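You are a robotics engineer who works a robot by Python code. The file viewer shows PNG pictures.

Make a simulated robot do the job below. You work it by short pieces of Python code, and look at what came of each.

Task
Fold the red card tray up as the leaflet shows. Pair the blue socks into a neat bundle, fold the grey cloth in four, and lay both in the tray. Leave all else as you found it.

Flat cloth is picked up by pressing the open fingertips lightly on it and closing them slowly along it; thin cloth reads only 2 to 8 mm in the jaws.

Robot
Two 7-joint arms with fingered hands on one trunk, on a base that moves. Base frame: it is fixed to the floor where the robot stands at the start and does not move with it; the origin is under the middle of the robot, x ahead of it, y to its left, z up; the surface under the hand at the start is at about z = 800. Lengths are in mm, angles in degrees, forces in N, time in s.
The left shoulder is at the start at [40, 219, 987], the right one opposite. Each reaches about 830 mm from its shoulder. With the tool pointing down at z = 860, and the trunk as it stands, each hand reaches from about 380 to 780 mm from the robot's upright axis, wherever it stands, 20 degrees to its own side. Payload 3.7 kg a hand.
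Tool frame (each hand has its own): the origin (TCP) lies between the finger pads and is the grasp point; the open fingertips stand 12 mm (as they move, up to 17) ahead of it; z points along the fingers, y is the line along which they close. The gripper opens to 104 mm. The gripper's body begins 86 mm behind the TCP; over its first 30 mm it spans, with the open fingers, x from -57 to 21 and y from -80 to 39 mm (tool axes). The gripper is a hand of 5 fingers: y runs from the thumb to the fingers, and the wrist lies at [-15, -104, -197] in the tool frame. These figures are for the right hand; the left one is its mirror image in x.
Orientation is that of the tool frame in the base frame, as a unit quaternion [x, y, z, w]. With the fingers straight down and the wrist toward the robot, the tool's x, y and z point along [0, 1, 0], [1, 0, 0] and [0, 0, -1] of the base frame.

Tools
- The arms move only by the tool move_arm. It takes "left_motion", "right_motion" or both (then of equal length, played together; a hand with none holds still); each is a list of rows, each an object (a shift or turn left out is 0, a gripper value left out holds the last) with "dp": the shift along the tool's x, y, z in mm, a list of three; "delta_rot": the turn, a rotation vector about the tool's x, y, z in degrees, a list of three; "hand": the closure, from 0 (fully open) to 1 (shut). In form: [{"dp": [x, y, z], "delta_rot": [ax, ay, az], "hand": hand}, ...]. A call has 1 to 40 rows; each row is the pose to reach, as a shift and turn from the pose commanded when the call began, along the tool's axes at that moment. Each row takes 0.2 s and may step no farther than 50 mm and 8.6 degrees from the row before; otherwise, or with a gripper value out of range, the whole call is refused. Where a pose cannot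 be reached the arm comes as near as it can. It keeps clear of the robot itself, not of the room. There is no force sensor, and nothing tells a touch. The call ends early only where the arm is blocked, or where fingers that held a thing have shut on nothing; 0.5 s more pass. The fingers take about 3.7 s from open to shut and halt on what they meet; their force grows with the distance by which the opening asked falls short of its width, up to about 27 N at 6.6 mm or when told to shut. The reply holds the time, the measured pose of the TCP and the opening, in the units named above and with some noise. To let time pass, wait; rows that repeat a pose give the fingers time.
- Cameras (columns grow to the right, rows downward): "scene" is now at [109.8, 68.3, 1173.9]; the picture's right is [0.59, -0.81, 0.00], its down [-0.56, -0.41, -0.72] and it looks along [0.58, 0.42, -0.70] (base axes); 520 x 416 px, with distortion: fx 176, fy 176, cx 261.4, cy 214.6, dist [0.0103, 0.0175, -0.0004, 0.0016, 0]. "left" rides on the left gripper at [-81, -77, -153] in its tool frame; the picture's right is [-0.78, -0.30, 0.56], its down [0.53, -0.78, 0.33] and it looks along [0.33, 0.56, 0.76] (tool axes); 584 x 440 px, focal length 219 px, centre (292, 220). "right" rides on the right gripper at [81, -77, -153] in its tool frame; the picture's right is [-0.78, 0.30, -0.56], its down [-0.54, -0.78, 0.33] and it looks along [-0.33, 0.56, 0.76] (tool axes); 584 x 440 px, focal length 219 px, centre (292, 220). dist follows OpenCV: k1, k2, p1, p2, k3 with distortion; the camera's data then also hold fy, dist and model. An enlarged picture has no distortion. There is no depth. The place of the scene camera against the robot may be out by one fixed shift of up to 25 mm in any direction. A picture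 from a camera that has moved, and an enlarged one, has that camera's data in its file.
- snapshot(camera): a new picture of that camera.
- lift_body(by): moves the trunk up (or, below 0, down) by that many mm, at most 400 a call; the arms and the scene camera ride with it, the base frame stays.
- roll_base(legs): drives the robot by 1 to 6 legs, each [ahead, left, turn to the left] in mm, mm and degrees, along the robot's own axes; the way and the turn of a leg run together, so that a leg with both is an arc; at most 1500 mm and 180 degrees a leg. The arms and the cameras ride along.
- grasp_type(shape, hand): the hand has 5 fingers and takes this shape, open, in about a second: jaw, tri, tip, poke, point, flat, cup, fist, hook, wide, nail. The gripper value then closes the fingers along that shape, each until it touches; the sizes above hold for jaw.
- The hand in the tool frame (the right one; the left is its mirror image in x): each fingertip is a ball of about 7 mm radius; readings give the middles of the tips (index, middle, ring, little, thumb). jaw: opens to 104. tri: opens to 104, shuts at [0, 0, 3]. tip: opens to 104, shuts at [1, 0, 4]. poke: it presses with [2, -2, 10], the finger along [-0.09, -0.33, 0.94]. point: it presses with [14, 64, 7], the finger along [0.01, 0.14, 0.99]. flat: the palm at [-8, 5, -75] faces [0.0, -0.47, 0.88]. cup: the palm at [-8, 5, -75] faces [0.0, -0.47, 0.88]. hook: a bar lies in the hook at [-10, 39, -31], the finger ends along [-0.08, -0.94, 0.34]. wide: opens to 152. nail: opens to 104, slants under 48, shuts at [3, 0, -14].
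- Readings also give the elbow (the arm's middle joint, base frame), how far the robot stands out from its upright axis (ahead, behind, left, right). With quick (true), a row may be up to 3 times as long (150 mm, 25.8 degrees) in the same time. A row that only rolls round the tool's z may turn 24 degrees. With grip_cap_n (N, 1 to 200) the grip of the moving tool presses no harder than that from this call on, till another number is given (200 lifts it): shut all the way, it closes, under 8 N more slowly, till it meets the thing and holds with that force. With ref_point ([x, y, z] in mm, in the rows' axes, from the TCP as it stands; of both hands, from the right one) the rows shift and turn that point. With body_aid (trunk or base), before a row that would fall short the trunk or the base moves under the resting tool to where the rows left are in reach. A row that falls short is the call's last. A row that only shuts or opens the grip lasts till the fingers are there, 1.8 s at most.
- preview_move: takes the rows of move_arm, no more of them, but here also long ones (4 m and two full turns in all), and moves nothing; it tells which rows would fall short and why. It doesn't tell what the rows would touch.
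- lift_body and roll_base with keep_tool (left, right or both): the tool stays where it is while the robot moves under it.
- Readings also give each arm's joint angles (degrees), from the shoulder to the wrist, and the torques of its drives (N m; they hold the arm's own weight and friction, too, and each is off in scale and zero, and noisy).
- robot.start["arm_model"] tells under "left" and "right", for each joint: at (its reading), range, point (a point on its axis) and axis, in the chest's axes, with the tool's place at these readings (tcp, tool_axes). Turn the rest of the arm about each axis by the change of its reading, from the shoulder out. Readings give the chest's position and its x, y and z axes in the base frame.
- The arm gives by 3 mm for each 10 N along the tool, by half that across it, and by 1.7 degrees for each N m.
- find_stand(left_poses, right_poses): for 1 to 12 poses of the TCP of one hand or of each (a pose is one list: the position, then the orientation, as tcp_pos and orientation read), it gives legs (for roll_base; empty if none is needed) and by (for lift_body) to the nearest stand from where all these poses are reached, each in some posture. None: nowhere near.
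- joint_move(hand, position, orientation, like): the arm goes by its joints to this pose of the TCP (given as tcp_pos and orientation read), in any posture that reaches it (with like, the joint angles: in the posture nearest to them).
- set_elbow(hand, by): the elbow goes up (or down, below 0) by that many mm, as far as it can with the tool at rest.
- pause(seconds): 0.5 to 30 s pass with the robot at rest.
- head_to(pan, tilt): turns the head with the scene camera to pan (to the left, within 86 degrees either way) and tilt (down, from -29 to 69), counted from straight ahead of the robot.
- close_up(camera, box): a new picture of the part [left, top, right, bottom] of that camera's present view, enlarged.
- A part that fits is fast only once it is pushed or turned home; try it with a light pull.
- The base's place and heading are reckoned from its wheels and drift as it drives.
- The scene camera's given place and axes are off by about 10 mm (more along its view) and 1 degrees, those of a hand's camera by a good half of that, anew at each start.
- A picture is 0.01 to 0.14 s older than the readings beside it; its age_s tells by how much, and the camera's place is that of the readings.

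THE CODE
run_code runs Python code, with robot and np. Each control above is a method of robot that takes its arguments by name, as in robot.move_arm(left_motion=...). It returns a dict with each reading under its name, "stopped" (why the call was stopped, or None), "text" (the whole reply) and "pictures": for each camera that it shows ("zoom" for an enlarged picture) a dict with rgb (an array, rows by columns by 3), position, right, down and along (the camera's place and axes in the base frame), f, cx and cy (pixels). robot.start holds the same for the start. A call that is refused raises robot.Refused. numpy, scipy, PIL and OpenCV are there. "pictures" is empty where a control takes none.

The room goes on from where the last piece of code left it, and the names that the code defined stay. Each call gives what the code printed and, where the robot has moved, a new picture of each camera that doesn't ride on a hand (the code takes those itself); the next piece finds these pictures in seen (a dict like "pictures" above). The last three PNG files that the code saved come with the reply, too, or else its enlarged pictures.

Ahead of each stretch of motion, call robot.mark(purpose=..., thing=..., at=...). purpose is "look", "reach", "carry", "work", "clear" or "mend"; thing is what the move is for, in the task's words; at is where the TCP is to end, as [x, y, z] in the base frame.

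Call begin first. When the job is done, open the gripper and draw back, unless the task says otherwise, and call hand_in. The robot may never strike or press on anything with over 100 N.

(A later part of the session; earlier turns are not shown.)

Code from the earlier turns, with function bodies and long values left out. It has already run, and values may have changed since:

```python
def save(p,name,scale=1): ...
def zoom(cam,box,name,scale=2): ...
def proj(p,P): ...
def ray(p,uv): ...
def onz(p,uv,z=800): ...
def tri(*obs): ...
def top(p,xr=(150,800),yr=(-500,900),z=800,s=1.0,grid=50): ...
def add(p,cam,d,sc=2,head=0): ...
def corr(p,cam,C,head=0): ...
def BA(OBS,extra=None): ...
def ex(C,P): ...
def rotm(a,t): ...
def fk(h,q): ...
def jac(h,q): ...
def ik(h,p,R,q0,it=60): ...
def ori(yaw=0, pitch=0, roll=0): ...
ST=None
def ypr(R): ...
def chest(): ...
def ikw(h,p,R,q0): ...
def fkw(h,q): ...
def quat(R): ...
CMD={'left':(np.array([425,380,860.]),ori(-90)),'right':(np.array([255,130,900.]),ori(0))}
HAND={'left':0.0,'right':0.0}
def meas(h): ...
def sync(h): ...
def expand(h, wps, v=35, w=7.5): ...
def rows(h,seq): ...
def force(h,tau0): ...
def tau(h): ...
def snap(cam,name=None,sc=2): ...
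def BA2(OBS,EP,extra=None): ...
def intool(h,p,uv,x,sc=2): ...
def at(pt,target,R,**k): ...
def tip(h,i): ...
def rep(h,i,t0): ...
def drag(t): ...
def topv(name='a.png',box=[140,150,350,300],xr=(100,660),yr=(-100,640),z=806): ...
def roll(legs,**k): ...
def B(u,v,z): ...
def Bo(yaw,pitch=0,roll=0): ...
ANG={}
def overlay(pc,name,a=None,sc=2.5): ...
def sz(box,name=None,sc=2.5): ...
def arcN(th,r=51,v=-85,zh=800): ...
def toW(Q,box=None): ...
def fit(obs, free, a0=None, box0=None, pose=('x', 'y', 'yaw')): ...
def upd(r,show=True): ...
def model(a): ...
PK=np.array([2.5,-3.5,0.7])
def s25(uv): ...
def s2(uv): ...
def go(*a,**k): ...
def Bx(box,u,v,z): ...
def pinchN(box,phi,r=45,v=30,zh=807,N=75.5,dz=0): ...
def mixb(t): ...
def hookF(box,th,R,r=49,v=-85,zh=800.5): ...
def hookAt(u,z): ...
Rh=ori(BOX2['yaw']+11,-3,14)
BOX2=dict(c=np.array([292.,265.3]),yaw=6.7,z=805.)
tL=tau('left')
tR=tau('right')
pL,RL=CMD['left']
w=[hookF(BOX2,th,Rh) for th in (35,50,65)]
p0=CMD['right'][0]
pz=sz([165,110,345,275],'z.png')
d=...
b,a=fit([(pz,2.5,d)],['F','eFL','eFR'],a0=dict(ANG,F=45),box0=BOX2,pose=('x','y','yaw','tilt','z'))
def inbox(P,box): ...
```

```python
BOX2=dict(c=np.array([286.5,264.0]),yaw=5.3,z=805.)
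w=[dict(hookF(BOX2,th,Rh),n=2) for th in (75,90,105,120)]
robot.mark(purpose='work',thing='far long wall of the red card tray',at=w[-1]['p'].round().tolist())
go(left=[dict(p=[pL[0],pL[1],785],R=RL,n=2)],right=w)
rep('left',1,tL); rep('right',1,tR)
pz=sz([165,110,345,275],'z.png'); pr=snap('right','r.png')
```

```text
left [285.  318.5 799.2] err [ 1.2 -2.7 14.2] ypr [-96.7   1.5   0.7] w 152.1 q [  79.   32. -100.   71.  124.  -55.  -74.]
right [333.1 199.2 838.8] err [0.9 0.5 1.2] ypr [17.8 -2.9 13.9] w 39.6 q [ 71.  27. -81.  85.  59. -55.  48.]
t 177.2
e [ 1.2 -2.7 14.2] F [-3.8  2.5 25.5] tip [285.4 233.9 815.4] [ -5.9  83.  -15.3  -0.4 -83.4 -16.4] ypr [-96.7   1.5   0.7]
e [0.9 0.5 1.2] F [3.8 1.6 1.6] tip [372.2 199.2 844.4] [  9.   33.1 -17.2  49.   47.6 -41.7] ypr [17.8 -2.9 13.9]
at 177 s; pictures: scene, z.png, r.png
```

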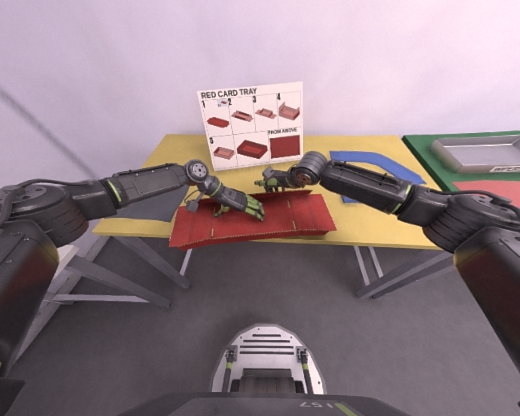

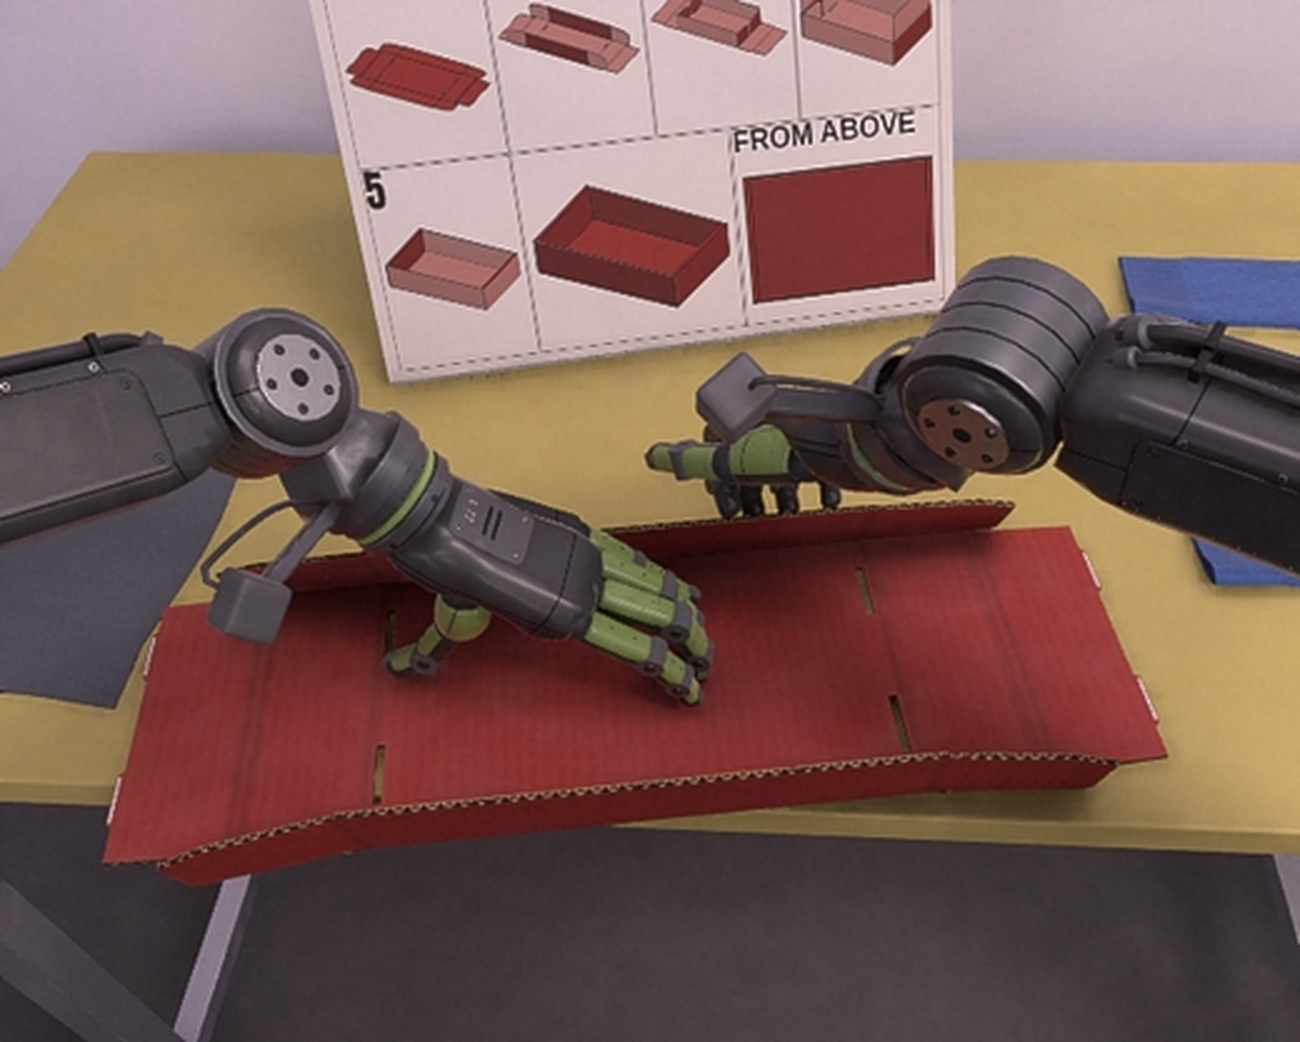

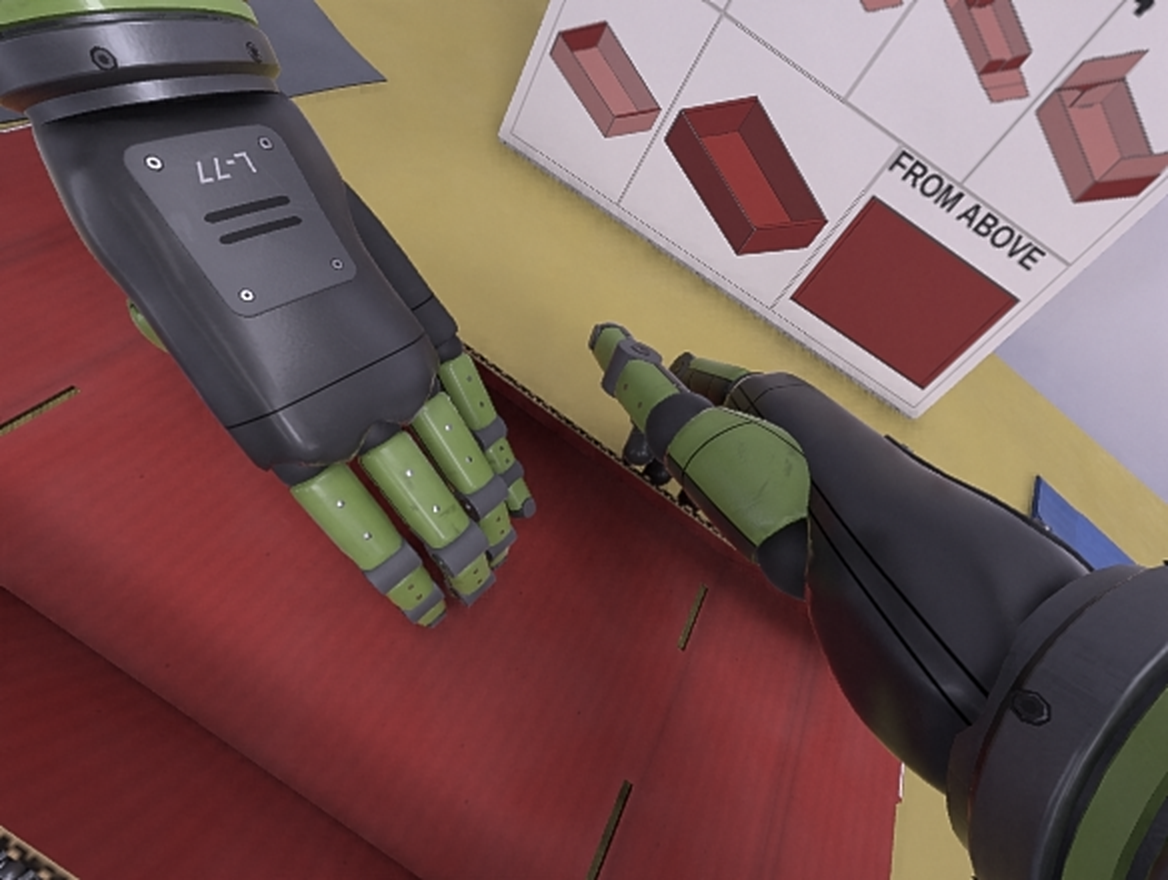

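```python
d={('slotLn',0):(384,746),('slotLn',1):(382,802),('slotLf',1):(395,611),('slotRn',0):(891,696),('slotRn',1):(904,750),('slotRf',1):(856,567),('slotRf',0):(867,613),
('iL',3):(105,862),('iL',2):(163,607),('iR',3):(1168,756),('iR',2):(1071,527),('eFR',3):(1014,506),('eFR',4):(975,503),('eFL',4):(255,567)}
b,a=fit([(pz,2.5,d)],['F','eFL','eFR'],a0=dict(ANG,F=105),box0=BOX2,pose=('x','y','yaw','z'))
for i in range(5):
    q=inbox(tip('right',i),b); print(q.round(1),'r',np.hypot(q[0]-92,q[2]-800.5).round(1),'th',np.degrees(np.arctan2(q[2]-800.5,q[0]-92)).round(1),'L',inbox(tip('left',i),b).round(1))
zoom('right',[170,120,400,300],'a.png',2)
```

```text
rms px 1.71 {'c': [286.4, 263.7], 'yaw': 5.2, 'z': 803.0} {'N': 75.5, 'eNL': -6.5, 'eNR': -7.3, 'leaf': 0.0, 'F': 117.7, 'eFL': 0.9, 'eFR': 1.0}
[ 72.8 -56.6 855.9] r 58.7 th 109.1 L [-19.4 -24.9 816.5]
[ 79.6 -72.  844.4] r 45.7 th 105.8 L [ -3.7 -29.6 815.4]
[ 78.2 -92.5 844.6] r 46.2 th 107.3 L [ 13.4 -31.6 817.1]
[  73.3 -115.5  856. ] r 58.5 th 108.6 L [ 30.9 -29.2 838.8]
[ 81.5 -20.9 888.6] r 88.7 th 96.8 L [ 20.2 136.8 813.5]
at 177 s; pictures: a.png
```

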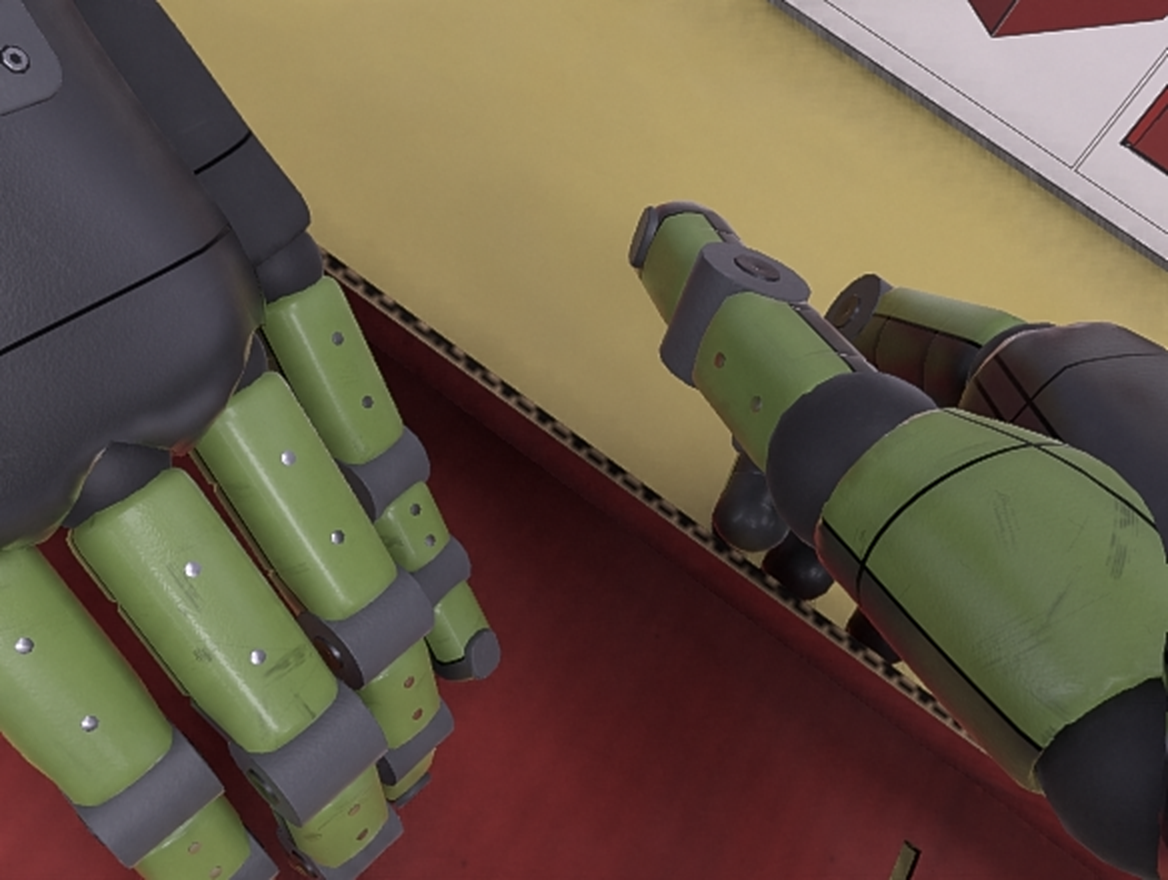

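```python
BOX2=dict(c=np.array([286.4,263.7]),yaw=5.2,z=805.)
w=[dict(hookF(BOX2,th,Rh),n=2) for th in (132,143,152)]
robot.mark(purpose='work',thing='far long wall of the red card tray',at=w[-1]['p'].round().tolist())
go(right=w)
rep('left',1,tL); rep('right',1,tR)
pz=sz([165,110,345,275],'z.png'); pr=snap('right','r.png')
```

```text
left [285.1 318.2 799.4] err [ 1.3 -3.  14.4] ypr [-96.8   1.7   0.7] w 152.1 q [ 79.  32. -99.  71. 125. -55. -74.]
right [312.5 197.  831.7] err [4.8 0.9 6.4] ypr [18.1 -1.9 13.8] w 39.6 q [ 69.  30. -81.  91.  55. -55.  52.]
t 178.9
e [ 1.3 -3.  14.4] F [-5.   1.9 26.3] tip [285.4 233.6 815.9] [ -5.9  83.  -15.3  -0.4 -83.4 -16.4] ypr [-96.8   1.7   0.7]
e [4.8 0.9 6.4] F [10.8  1.9  7.9] tip [353.1 196.7 839. ] [  7.7  32.3 -16.9  49.   47.6 -41.7] ypr [18.1 -1.9 13.8]
at 179 s; pictures: scene, z.png, r.png
```

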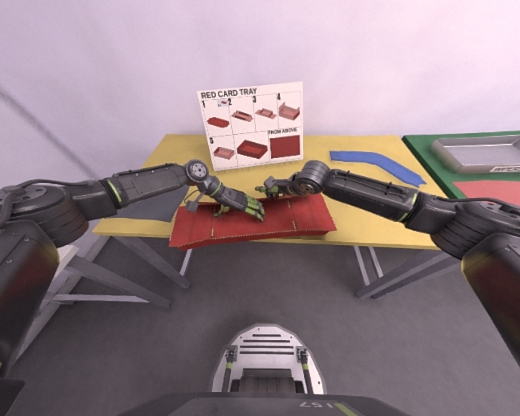

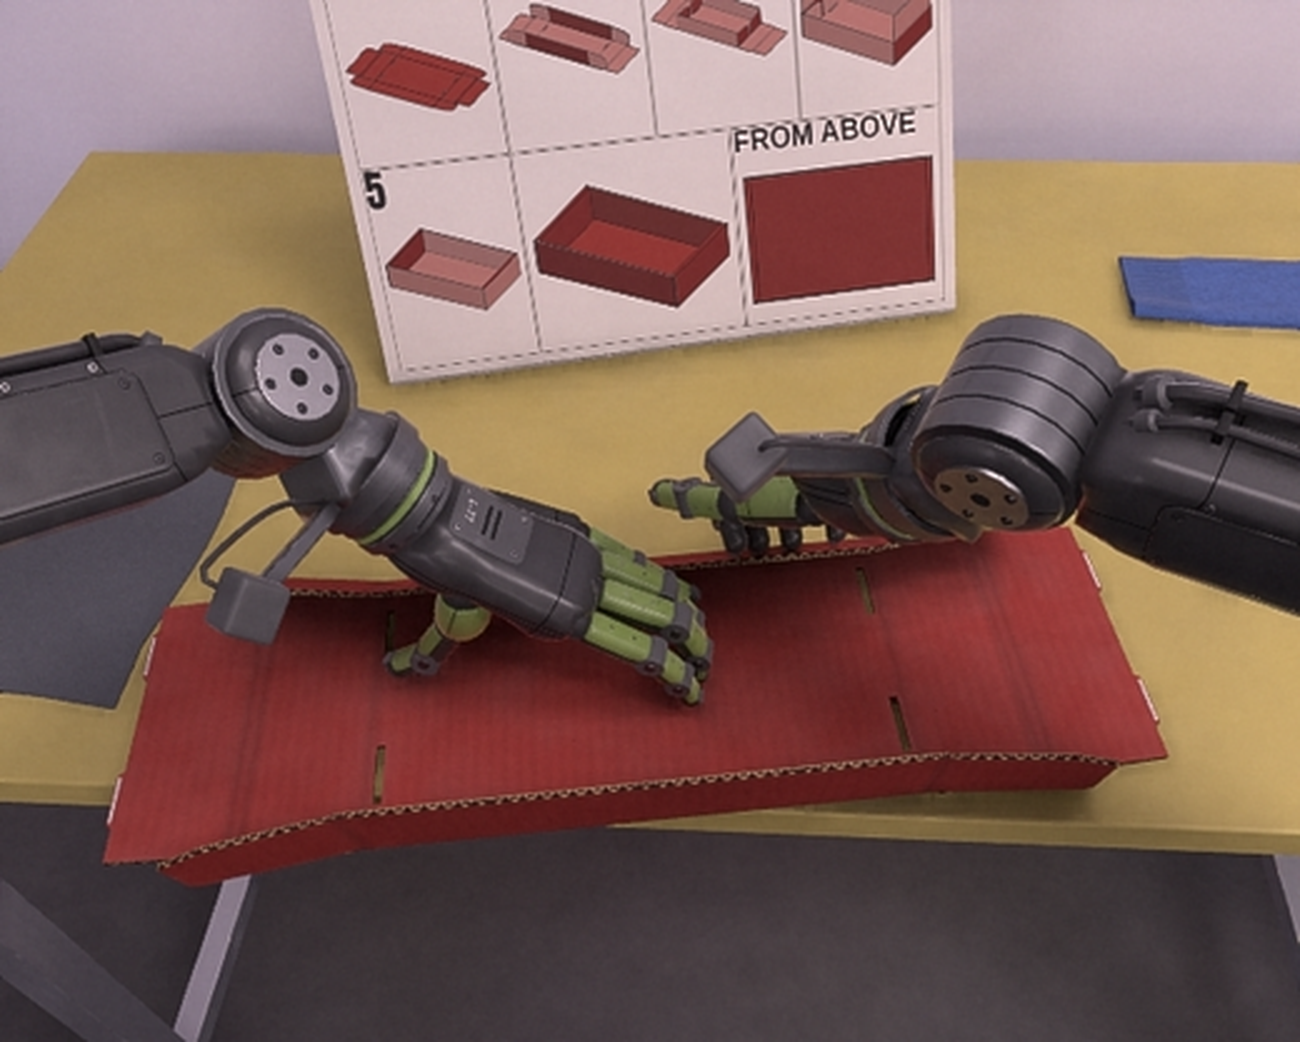

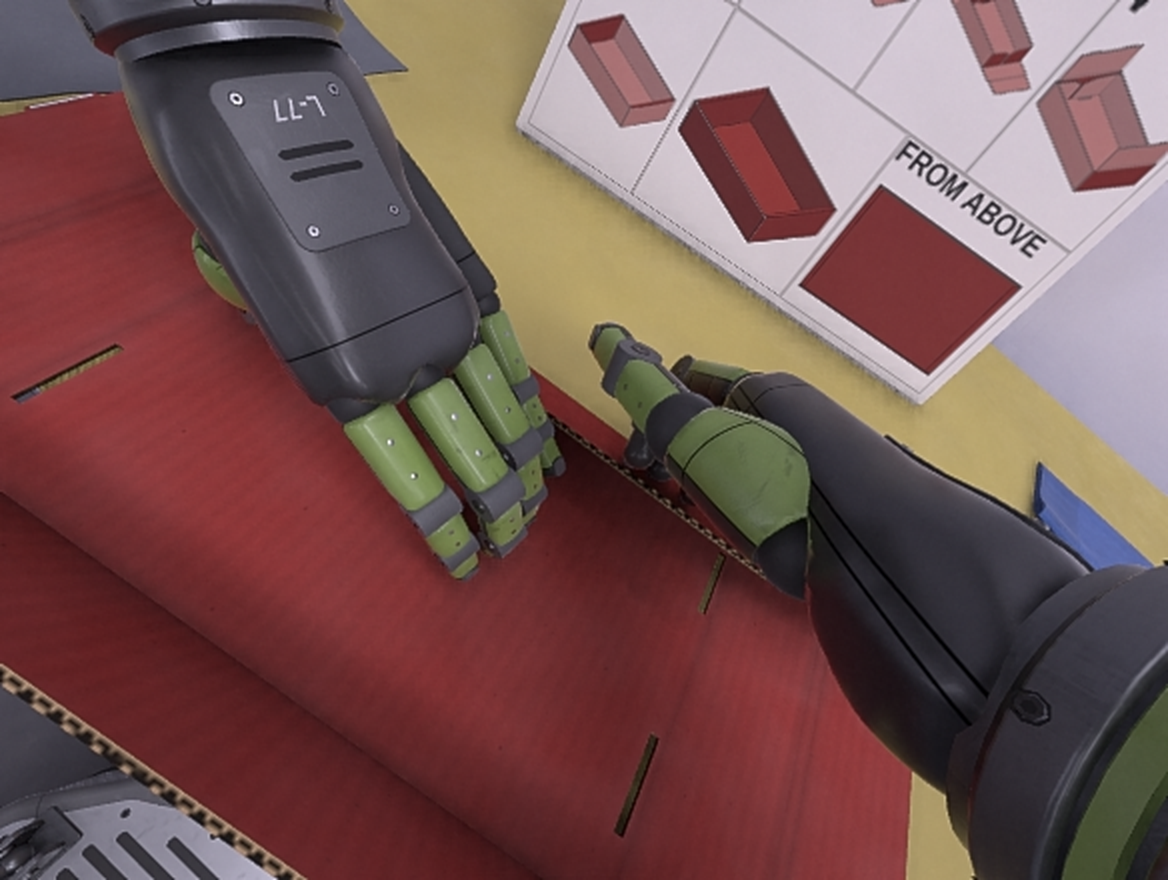

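```python
robot.mark(purpose='work',thing='far long wall of the red card tray',at=hookF(BOX2,162,Rh)['p'].round().tolist())
go(right=[dict(hookF(BOX2,162,Rh,r=47),n=3)])
rep('right',1,tR)
q=inbox(tip('right',1),BOX2); print(q,np.degrees(np.arctan2(q[2]-800.5,q[0]-92))+9.8)
pz=sz([165,110,345,275],'a.png')
wl=hookF(BOX2,62,Rh)
robot.mark(purpose='clear',thing='far long wall of the red card tray',at=(wl['p']+[0,0,30]).round().tolist())
go(right=[dict(hookF(BOX2,th,Rh),n=1) for th in (140,120,100,80)]+[dict(p=wl['p']+[0,0,18],R=Rh,n=1),dict(p=wl['p']+[0,0,45],R=Rh,n=2)])
pz=sz([165,110,345,275],'z.png'); pr=snap('right','r.png')
```

```text
left [285.  318.4 799.4] err [ 1.2 -2.8 14.4] ypr [-96.8   1.5   0.7] w 152.1 q [  79.   32. -100.   71.  124.  -55.  -74.]
right [312.6 197.3 829.4] err [ 8.   1.5 11.9] ypr [18.4 -1.1 13.5] w 39.6 q [ 69.  30. -82.  91.  54. -54.  53.]
t 180.0
e [ 8.   1.5 11.9] F [15.9  3.8 14.5] tip [352.5 197.8 837.9] [  7.7  32.3 -16.9  49.   47.6 -41.7] ypr [18.4 -1.1 13.5]
[ 59.9 -71.6 837.9] 140.44067783095494
left [284.7 317.8 799.7] err [ 0.9 -3.4 14.7] ypr [-96.8   1.9   0.8] w 151.8 q [ 79.  32. -99.  71. 125. -55. -74.]
right [382.  202.8 867.8] err [ 0.  -0.  -0.3] ypr [17.8 -3.  14. ] w 39.6 q [ 76.  21. -80.  71.  68. -55.  38.]
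t 182.6
at 183 s; pictures: scene, a.png, z.png, r.png
```

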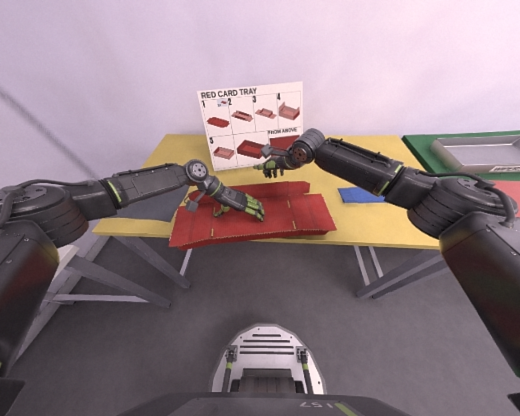

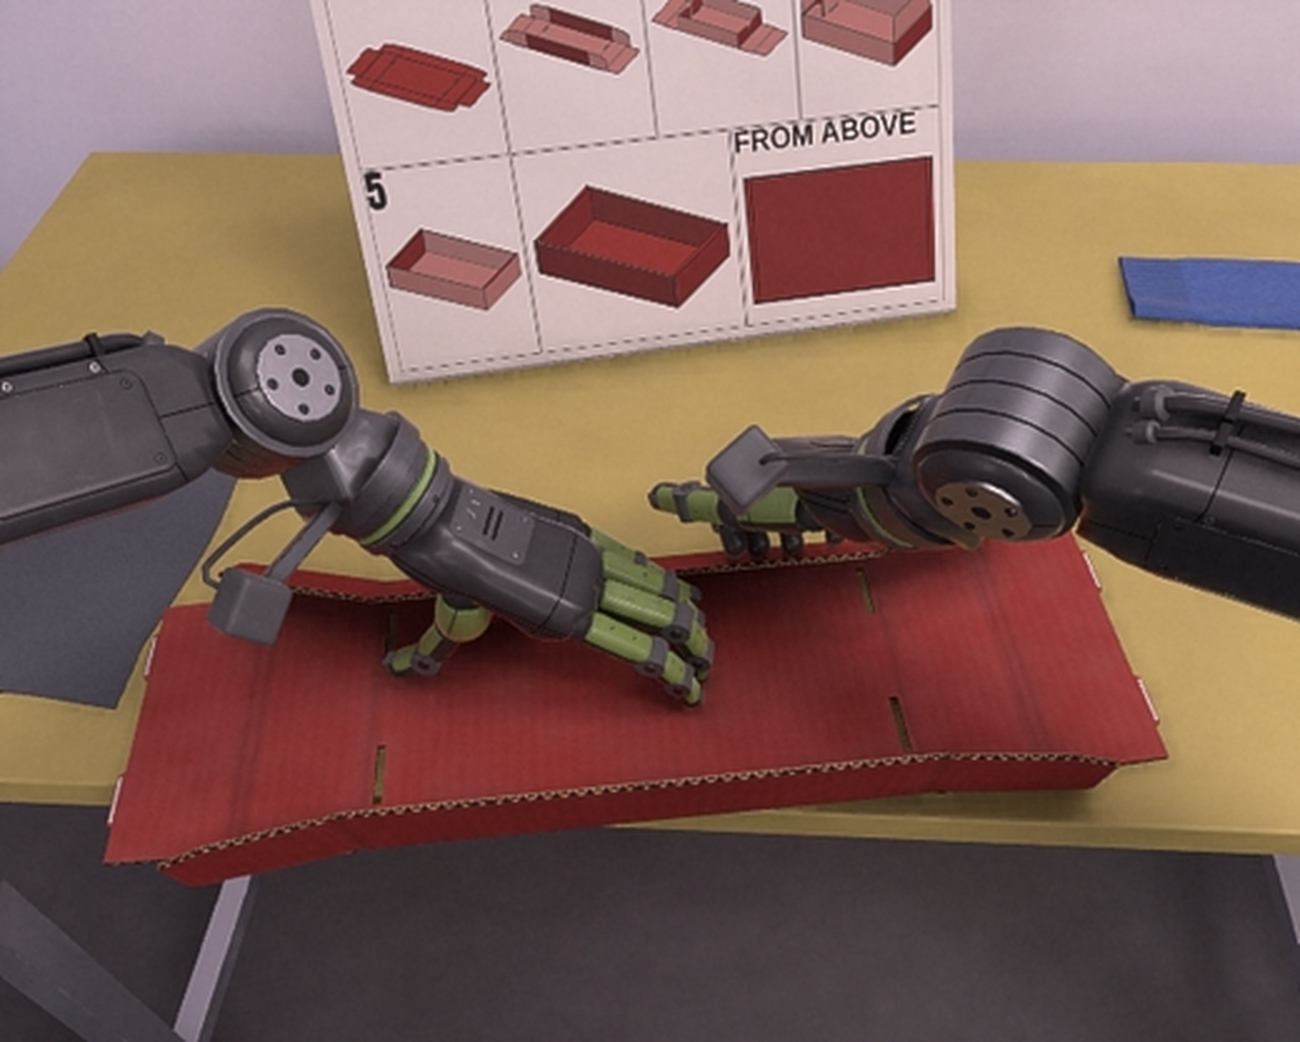

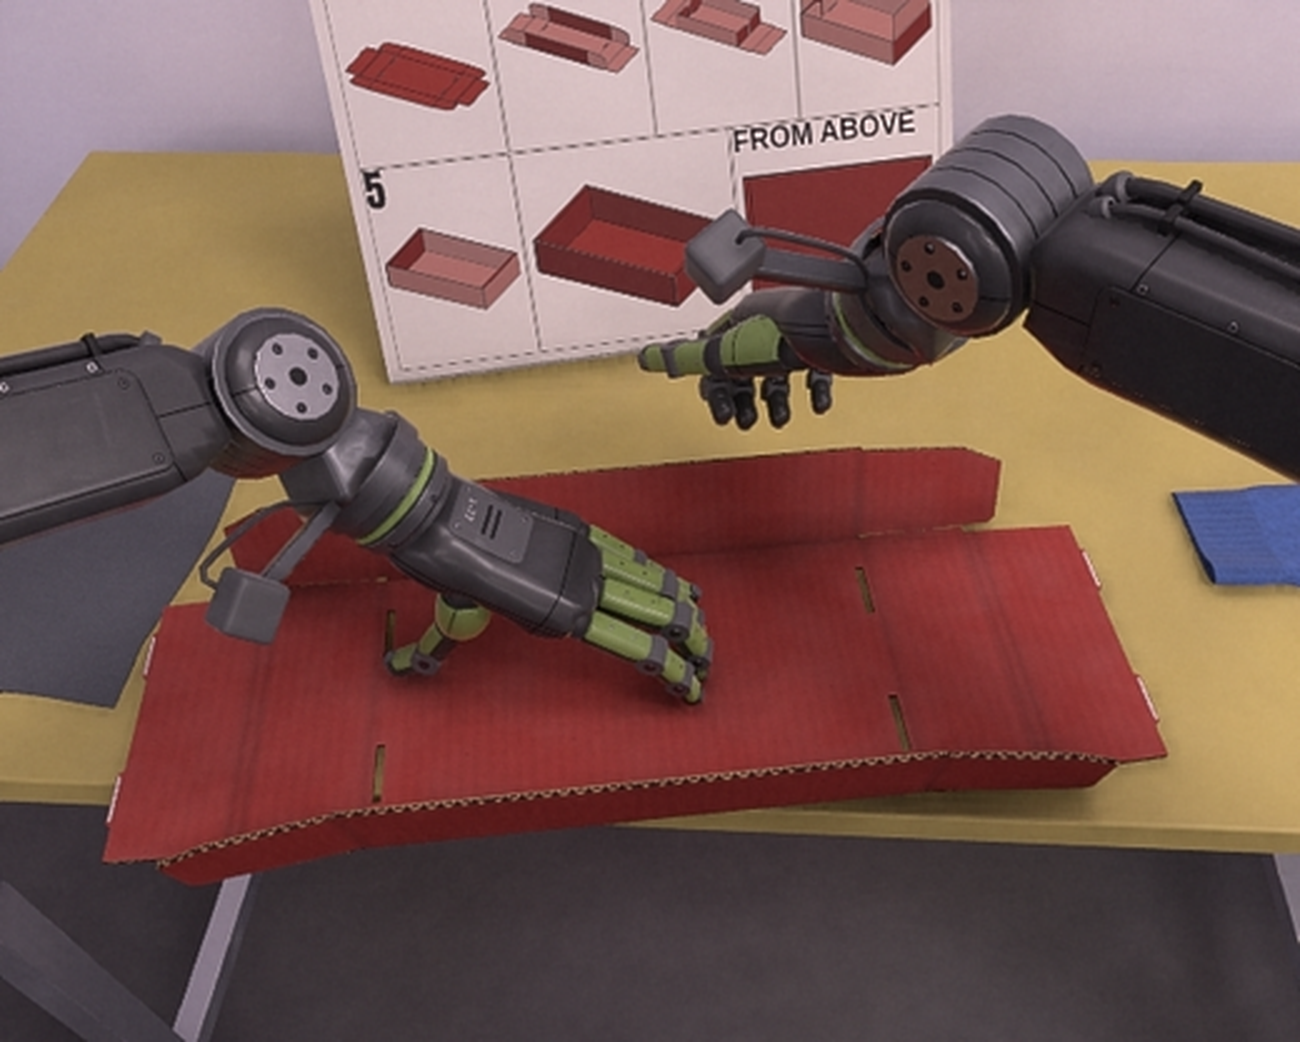

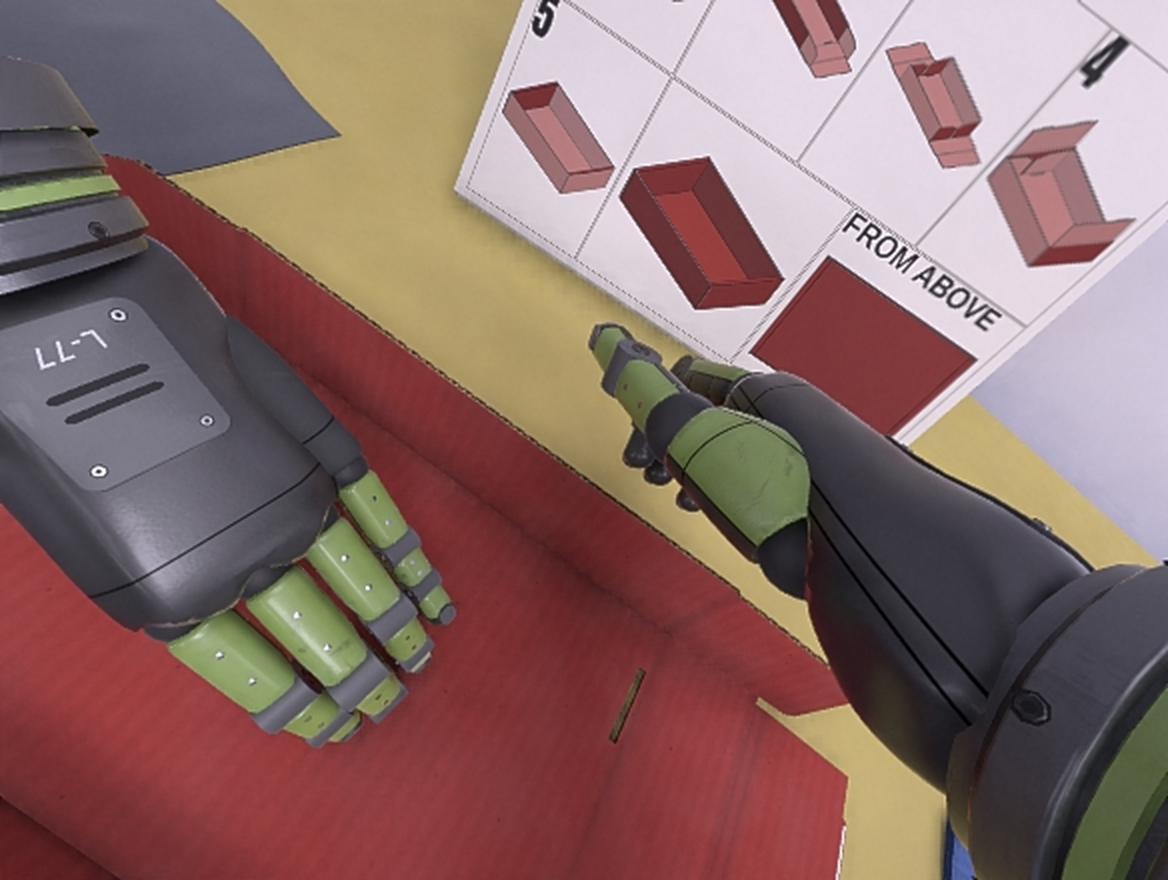

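```python
d={('slotLn',0):(384,745),('slotLn',1):(382,802),('slotLf',1):(394,610),('slotRn',0):(891,695),('slotRn',1):(904,750),('slotRf',1):(855,566),('slotRf',0):(866,612),
('iL',3):(105,862),('iL',2):(163,607),('iR',3):(1167,755),('iR',2):(1071,526),('eFR',3):(1000,461),('eFR',4):(964,448),('eFL',3):(225,530),('F',3):(862,448),('eNR',3):(1116,763),('eNL',3):(158,866),('N',3):(940,754)}
b,a=fit([(pz,2.5,d)],['F','eFL','eFR','N','eNL','eNR'],a0=dict(ANG,F=70),box0=BOX2,pose=('x','y','yaw','z'))
BOX=dict(b); ANG=dict(a)
def earP(box,wall,side,e,x=62,y=42,off=9,W=None,z0=800.5):
    su=1 if wall=='F' else -1; sv=1 if side=='L' else -1; t=np.radians(ANG[wall] if W is None else W); e=np.radians(e)
    er=np.array([su*np.cos(t),0,np.sin(t)]); n=np.array([-su*np.sin(t),0,np.cos(t)]); ev=np.array([0,sv,0.])
    dd=ev*np.cos(e)+n*np.sin(e); no=ev*np.sin(e)-n*np.cos(e)
    q=np.array([su*92,sv*146,z0])+x*dd+y*er+off*no
    return Bx(box,*q)
for wall in 'FN':
    for e in (-25,0,30,60,90,120,150): print(wall,e,inbox(earP(BOX,wall,'R',e),BOX).round(0))
q0=np.array(ST['right_joint angles'])
for yaw in (20,45,70):
  for wall in 'FN':
    out=[]
    for e in (-25,60,150):
        R=ori(yaw,8,0); w=at(PK,earP(BOX,wall,'R',e),R); r=ikw('right',w['p'],R,q0); out.append(r)
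    print(yaw,wall,[ (np.round(o[0]).tolist(),np.round(o[1:],1).tolist()) for o in out])
```

```text
rms px 2.25 {'c': [286.9, 263.9], 'yaw': 5.2, 'z': 802.0} {'N': 74.6, 'eNL': -7.3, 'eNR': -5.2, 'leaf': 0.0, 'F': 77.2, 'eFL': -1.4, 'eFR': -1.7}
F -25 [ 135. -198.  834.]
F 0 [ 110. -208.  839.]
F 30 [  79. -204.  847.]
F 60 [  53. -185.  852.]
F 90 [  41. -155.  855.]
F 120 [  45. -123.  854.]
F 150 [ 63. -97. 850.]
N -25 [-136. -198.  832.]
N 0 [-112. -208.  839.]
N 30 [ -81. -204.  847.]
N 60 [ -56. -185.  854.]
N 90 [ -43. -155.  857.]
N 120 [ -47. -123.  856.]
N 150 [-66. -97. 851.]
Traceback (most recent call last):
  File "code88", line 19, in <module>
    print(yaw,wall,[ (np.round(o[0]).tolist(),np.round(o[1:],1).tolist()) for o in out])
                                              ~~~~~~~~^^^^^^^^^
ValueError: setting an array element with a sequence. The requested array has an inhomogeneous shape after 1 dimensions. The detected shape was (3,) + inhomogeneous part.
at 183 s; pictures: none, as the robot has not moved
```

```python
def chk(h,wps,q0=None):
    q=np.array(ST[h+'_joint angles']) if q0 is None else q0
    for w in wps:
        o=ikw(h,w['p'],w['R'],q); q=o[0]; print('  ',np.round(w['p']),np.round(q),[np.round(x,1) for x in o[1:]])
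    return q
for yaw in (20,45,70):
  print(yaw)
  R=ori(yaw,8,0); chk('right',[at(PK,earP(BOX,wall,'R',e),R) for wall in 'FN' for e in (-25,150)])
print([ (j['range']) for j in robot.start['arm_model']['right']['joints']] if 'joints' in robot.start['arm_model']['right'] else robot.start['arm_model']['right'].keys())
```

```text
20
   [443.  77. 835.] [ 68.  29. -73.  67.  55. -45.  22.] [np.float64(0.0), np.float64(51.9), array([ 308. , -357.8, -102.3])]
   [363. 172. 851.] [ 64.  27. -72.  89.  37. -60.  44.] [np.float64(0.0), np.float64(49.9), array([ 305.2, -347.6, -121. ])]
   [173.  53. 833.] [ 45.  63. -68. 134.  26. -61.  57.] [np.float64(0.0), np.float64(10.1), array([ 159.4, -494. , -111.4])]
   [234. 160. 852.] [ 55.  37. -71. 120.  27. -74.  58.] [np.float64(0.0), np.float64(23.9), array([ 259.6, -399. , -145.5])]
45
   [443.  79. 835.] [ 67.  25. -62.  51.  85. -49. -32.] [np.float64(0.0), np.float64(47.6), array([ 314.8, -337.1, -109.5])]
   [363. 174. 851.] [ 63.  28. -67.  81.  64. -50.   2.] [np.float64(0.0), np.float64(51.2), array([ 301.1, -354.5, -122.5])]
   [173.  55. 833.] [ 43.  66. -63. 126.  55. -43.  16.] [np.float64(0.0), np.float64(18.1), array([ 145.3, -504.2,  -99.5])]
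   [234. 162. 852.] [ 52.  41. -64. 115.  49. -58.  22.] [np.float64(0.0), np.float64(29.5), array([ 242. , -417.5, -147.2])]
70
   [443.  81. 835.] [ 72.  12. -50.  20.  94. -70. -77.] [np.float64(10.6), np.float64(17.5), array([ 342.9, -269.7,  -82.3])]
   [362. 176. 851.] [ 61.  21. -55.  65.  84. -63. -42.] [np.float64(0.0), np.float64(44.1), array([ 310.3, -320.1, -134.5])]
   [173.  56. 833.] [ 36.  60. -48. 114.  88. -54. -33.] [np.float64(0.0), np.float64(29.5), array([ 153. , -487.6, -131.7])]
   [234. 164. 852.] [ 50.  39. -56. 103.  76. -60. -20.] [np.float64(0.0), np.float64(40.6), array([ 246. , -405.7, -156.6])]
dict_keys(['at', 'range', 'point', 'axis', 'slides', 'tcp', 'tool_axes'])
at 183 s; pictures: none, as the robot has not moved
```

```python
ANG['F']=75
Rp=ori(35,8,0)
w=at(PK,earP(BOX,'F','R',-22)+[0,0,45],Rp)
robot.mark(purpose='reach',thing='far right ear of the red card tray',at=w['p'].round().tolist())
go(right=[dict(p=(CMD['right'][0]+w['p'])/2+[0,0,8],R=ori(26,3,7)),w])
upd(robot.grasp_type(shape='poke',hand='right'),False); HAND['right']=0; sync('right')
print(ST['right_fingertips'])
for i in range(5): print((tip('right',i)-tip('right',0)).round(1))
pz=sz([165,110,345,275],'z.png'); pr=snap('right','r.png')
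```

```text
left [285.  317.8 799.7] err [ 1.2 -3.4 14.7] ypr [-96.7   1.9   0.8] w 151.8 q [ 79.  32. -99.  71. 125. -55. -74.]
right [441.9  76.7 878.6] err [-0.1  0.1 -0.5] ypr [34.8  8.1 -0.2] w 39.6 q [ 75.  31. -76.  63.  80. -45.  -6.]
t 184.7
[[2.6, 2.0, 3.7], [-9.4, -3.5, -41.8], [-25.0, -8.1, -48.5], [-37.1, -7.9, -55.6], [14.0, 2.5, -36.2]]
[0. 0. 0.]
[ -3.  -16.5  44.3]
[  1.4 -32.5  50.3]
[  7.7 -42.8  57.4]
[-10.8   6.5  39.5]
at 186 s; pictures: scene, z.png, r.png
```

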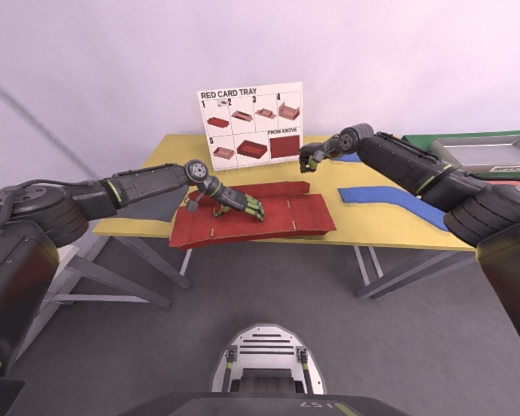

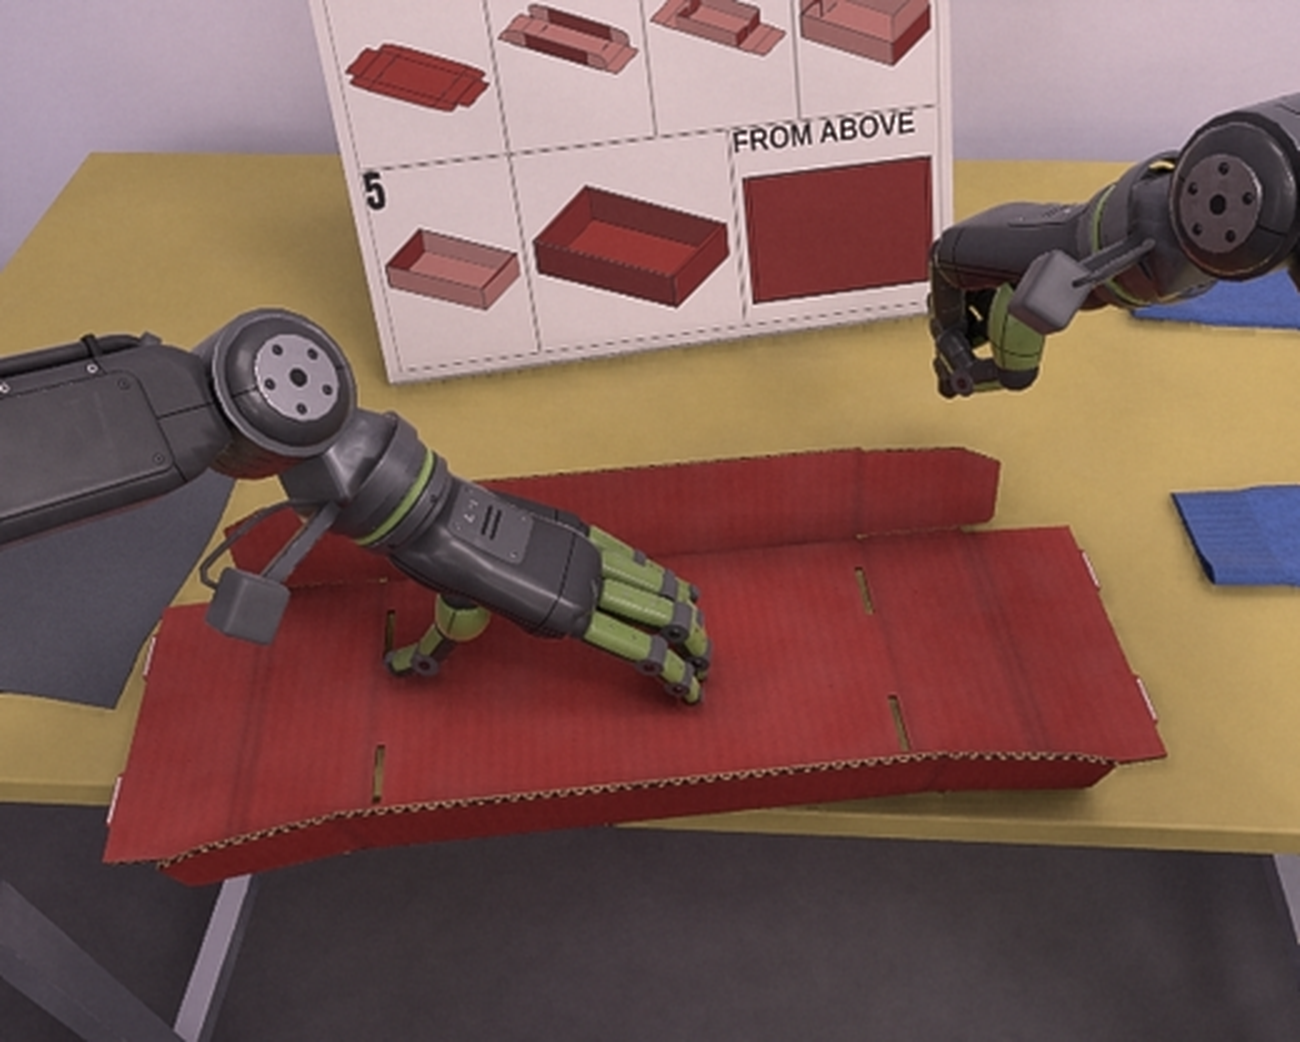

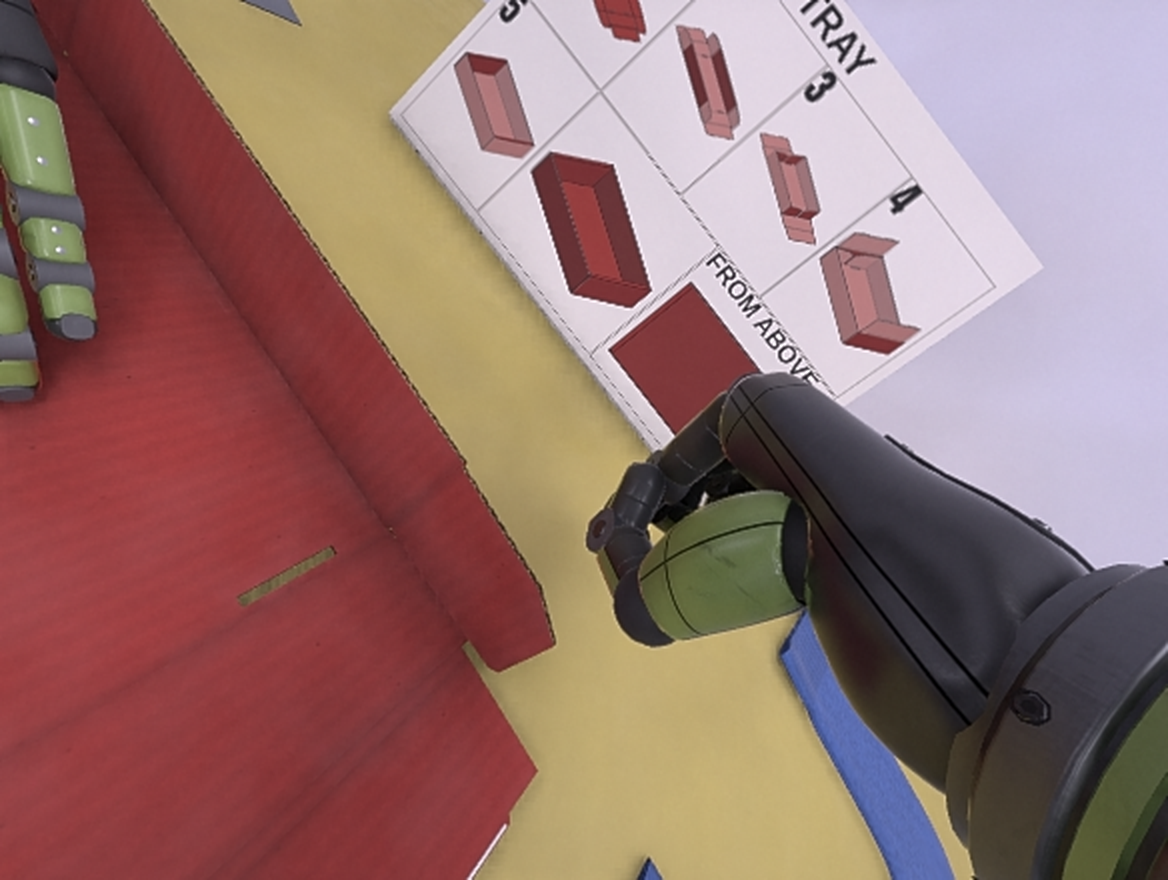

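```python
PK=np.array([2.6,2.0,3.7])
tR=tau('right')
def earPath(h,box,wall,side,R,es,z0,x=62,y=43):
    P=PK*[1 if h=='right' else -1,1,1]
    return [at(P,earP(box,wall,side,e,x=x,y=y,z0=z0),R) for e in es]
w=earPath('right',BOX,'F','R',Rp,[-18,0,20,40,60,80,100,118,134,148,158],800.5)
w[0]['n']=2
robot.mark(purpose='work',thing='far right ear of the red card tray',at=w[-1]['p'].round().tolist())
go(right=w)
rep('right',0,tR)
pz=sz([165,110,345,275],'z.png'); pr=snap('right','r.png')
```

```text
left [284.9 317.7 799.7] err [ 1.1 -3.5 14.7] ypr [-96.7   1.8   0.8] w 151.8 q [ 79.  32. -99.  71. 125. -55. -74.]
right [366.7 174.8 854. ] err [-0.3 -0.6  0.4] ypr [35.3  8.1 -0.1] w 0.0 q [ 70.  30. -79.  84.  56. -47.  24.]
t 190.0
e [-0.3 -0.6  0.4] F [-2.5 -1.2  2.7] tip [369.5 179.9 850.7] [  2.6   4.7   4.    6.3  -3.5 -41.1] ypr [35.3  8.1 -0.1]
at 190 s; pictures: scene, z.png, r.png
```

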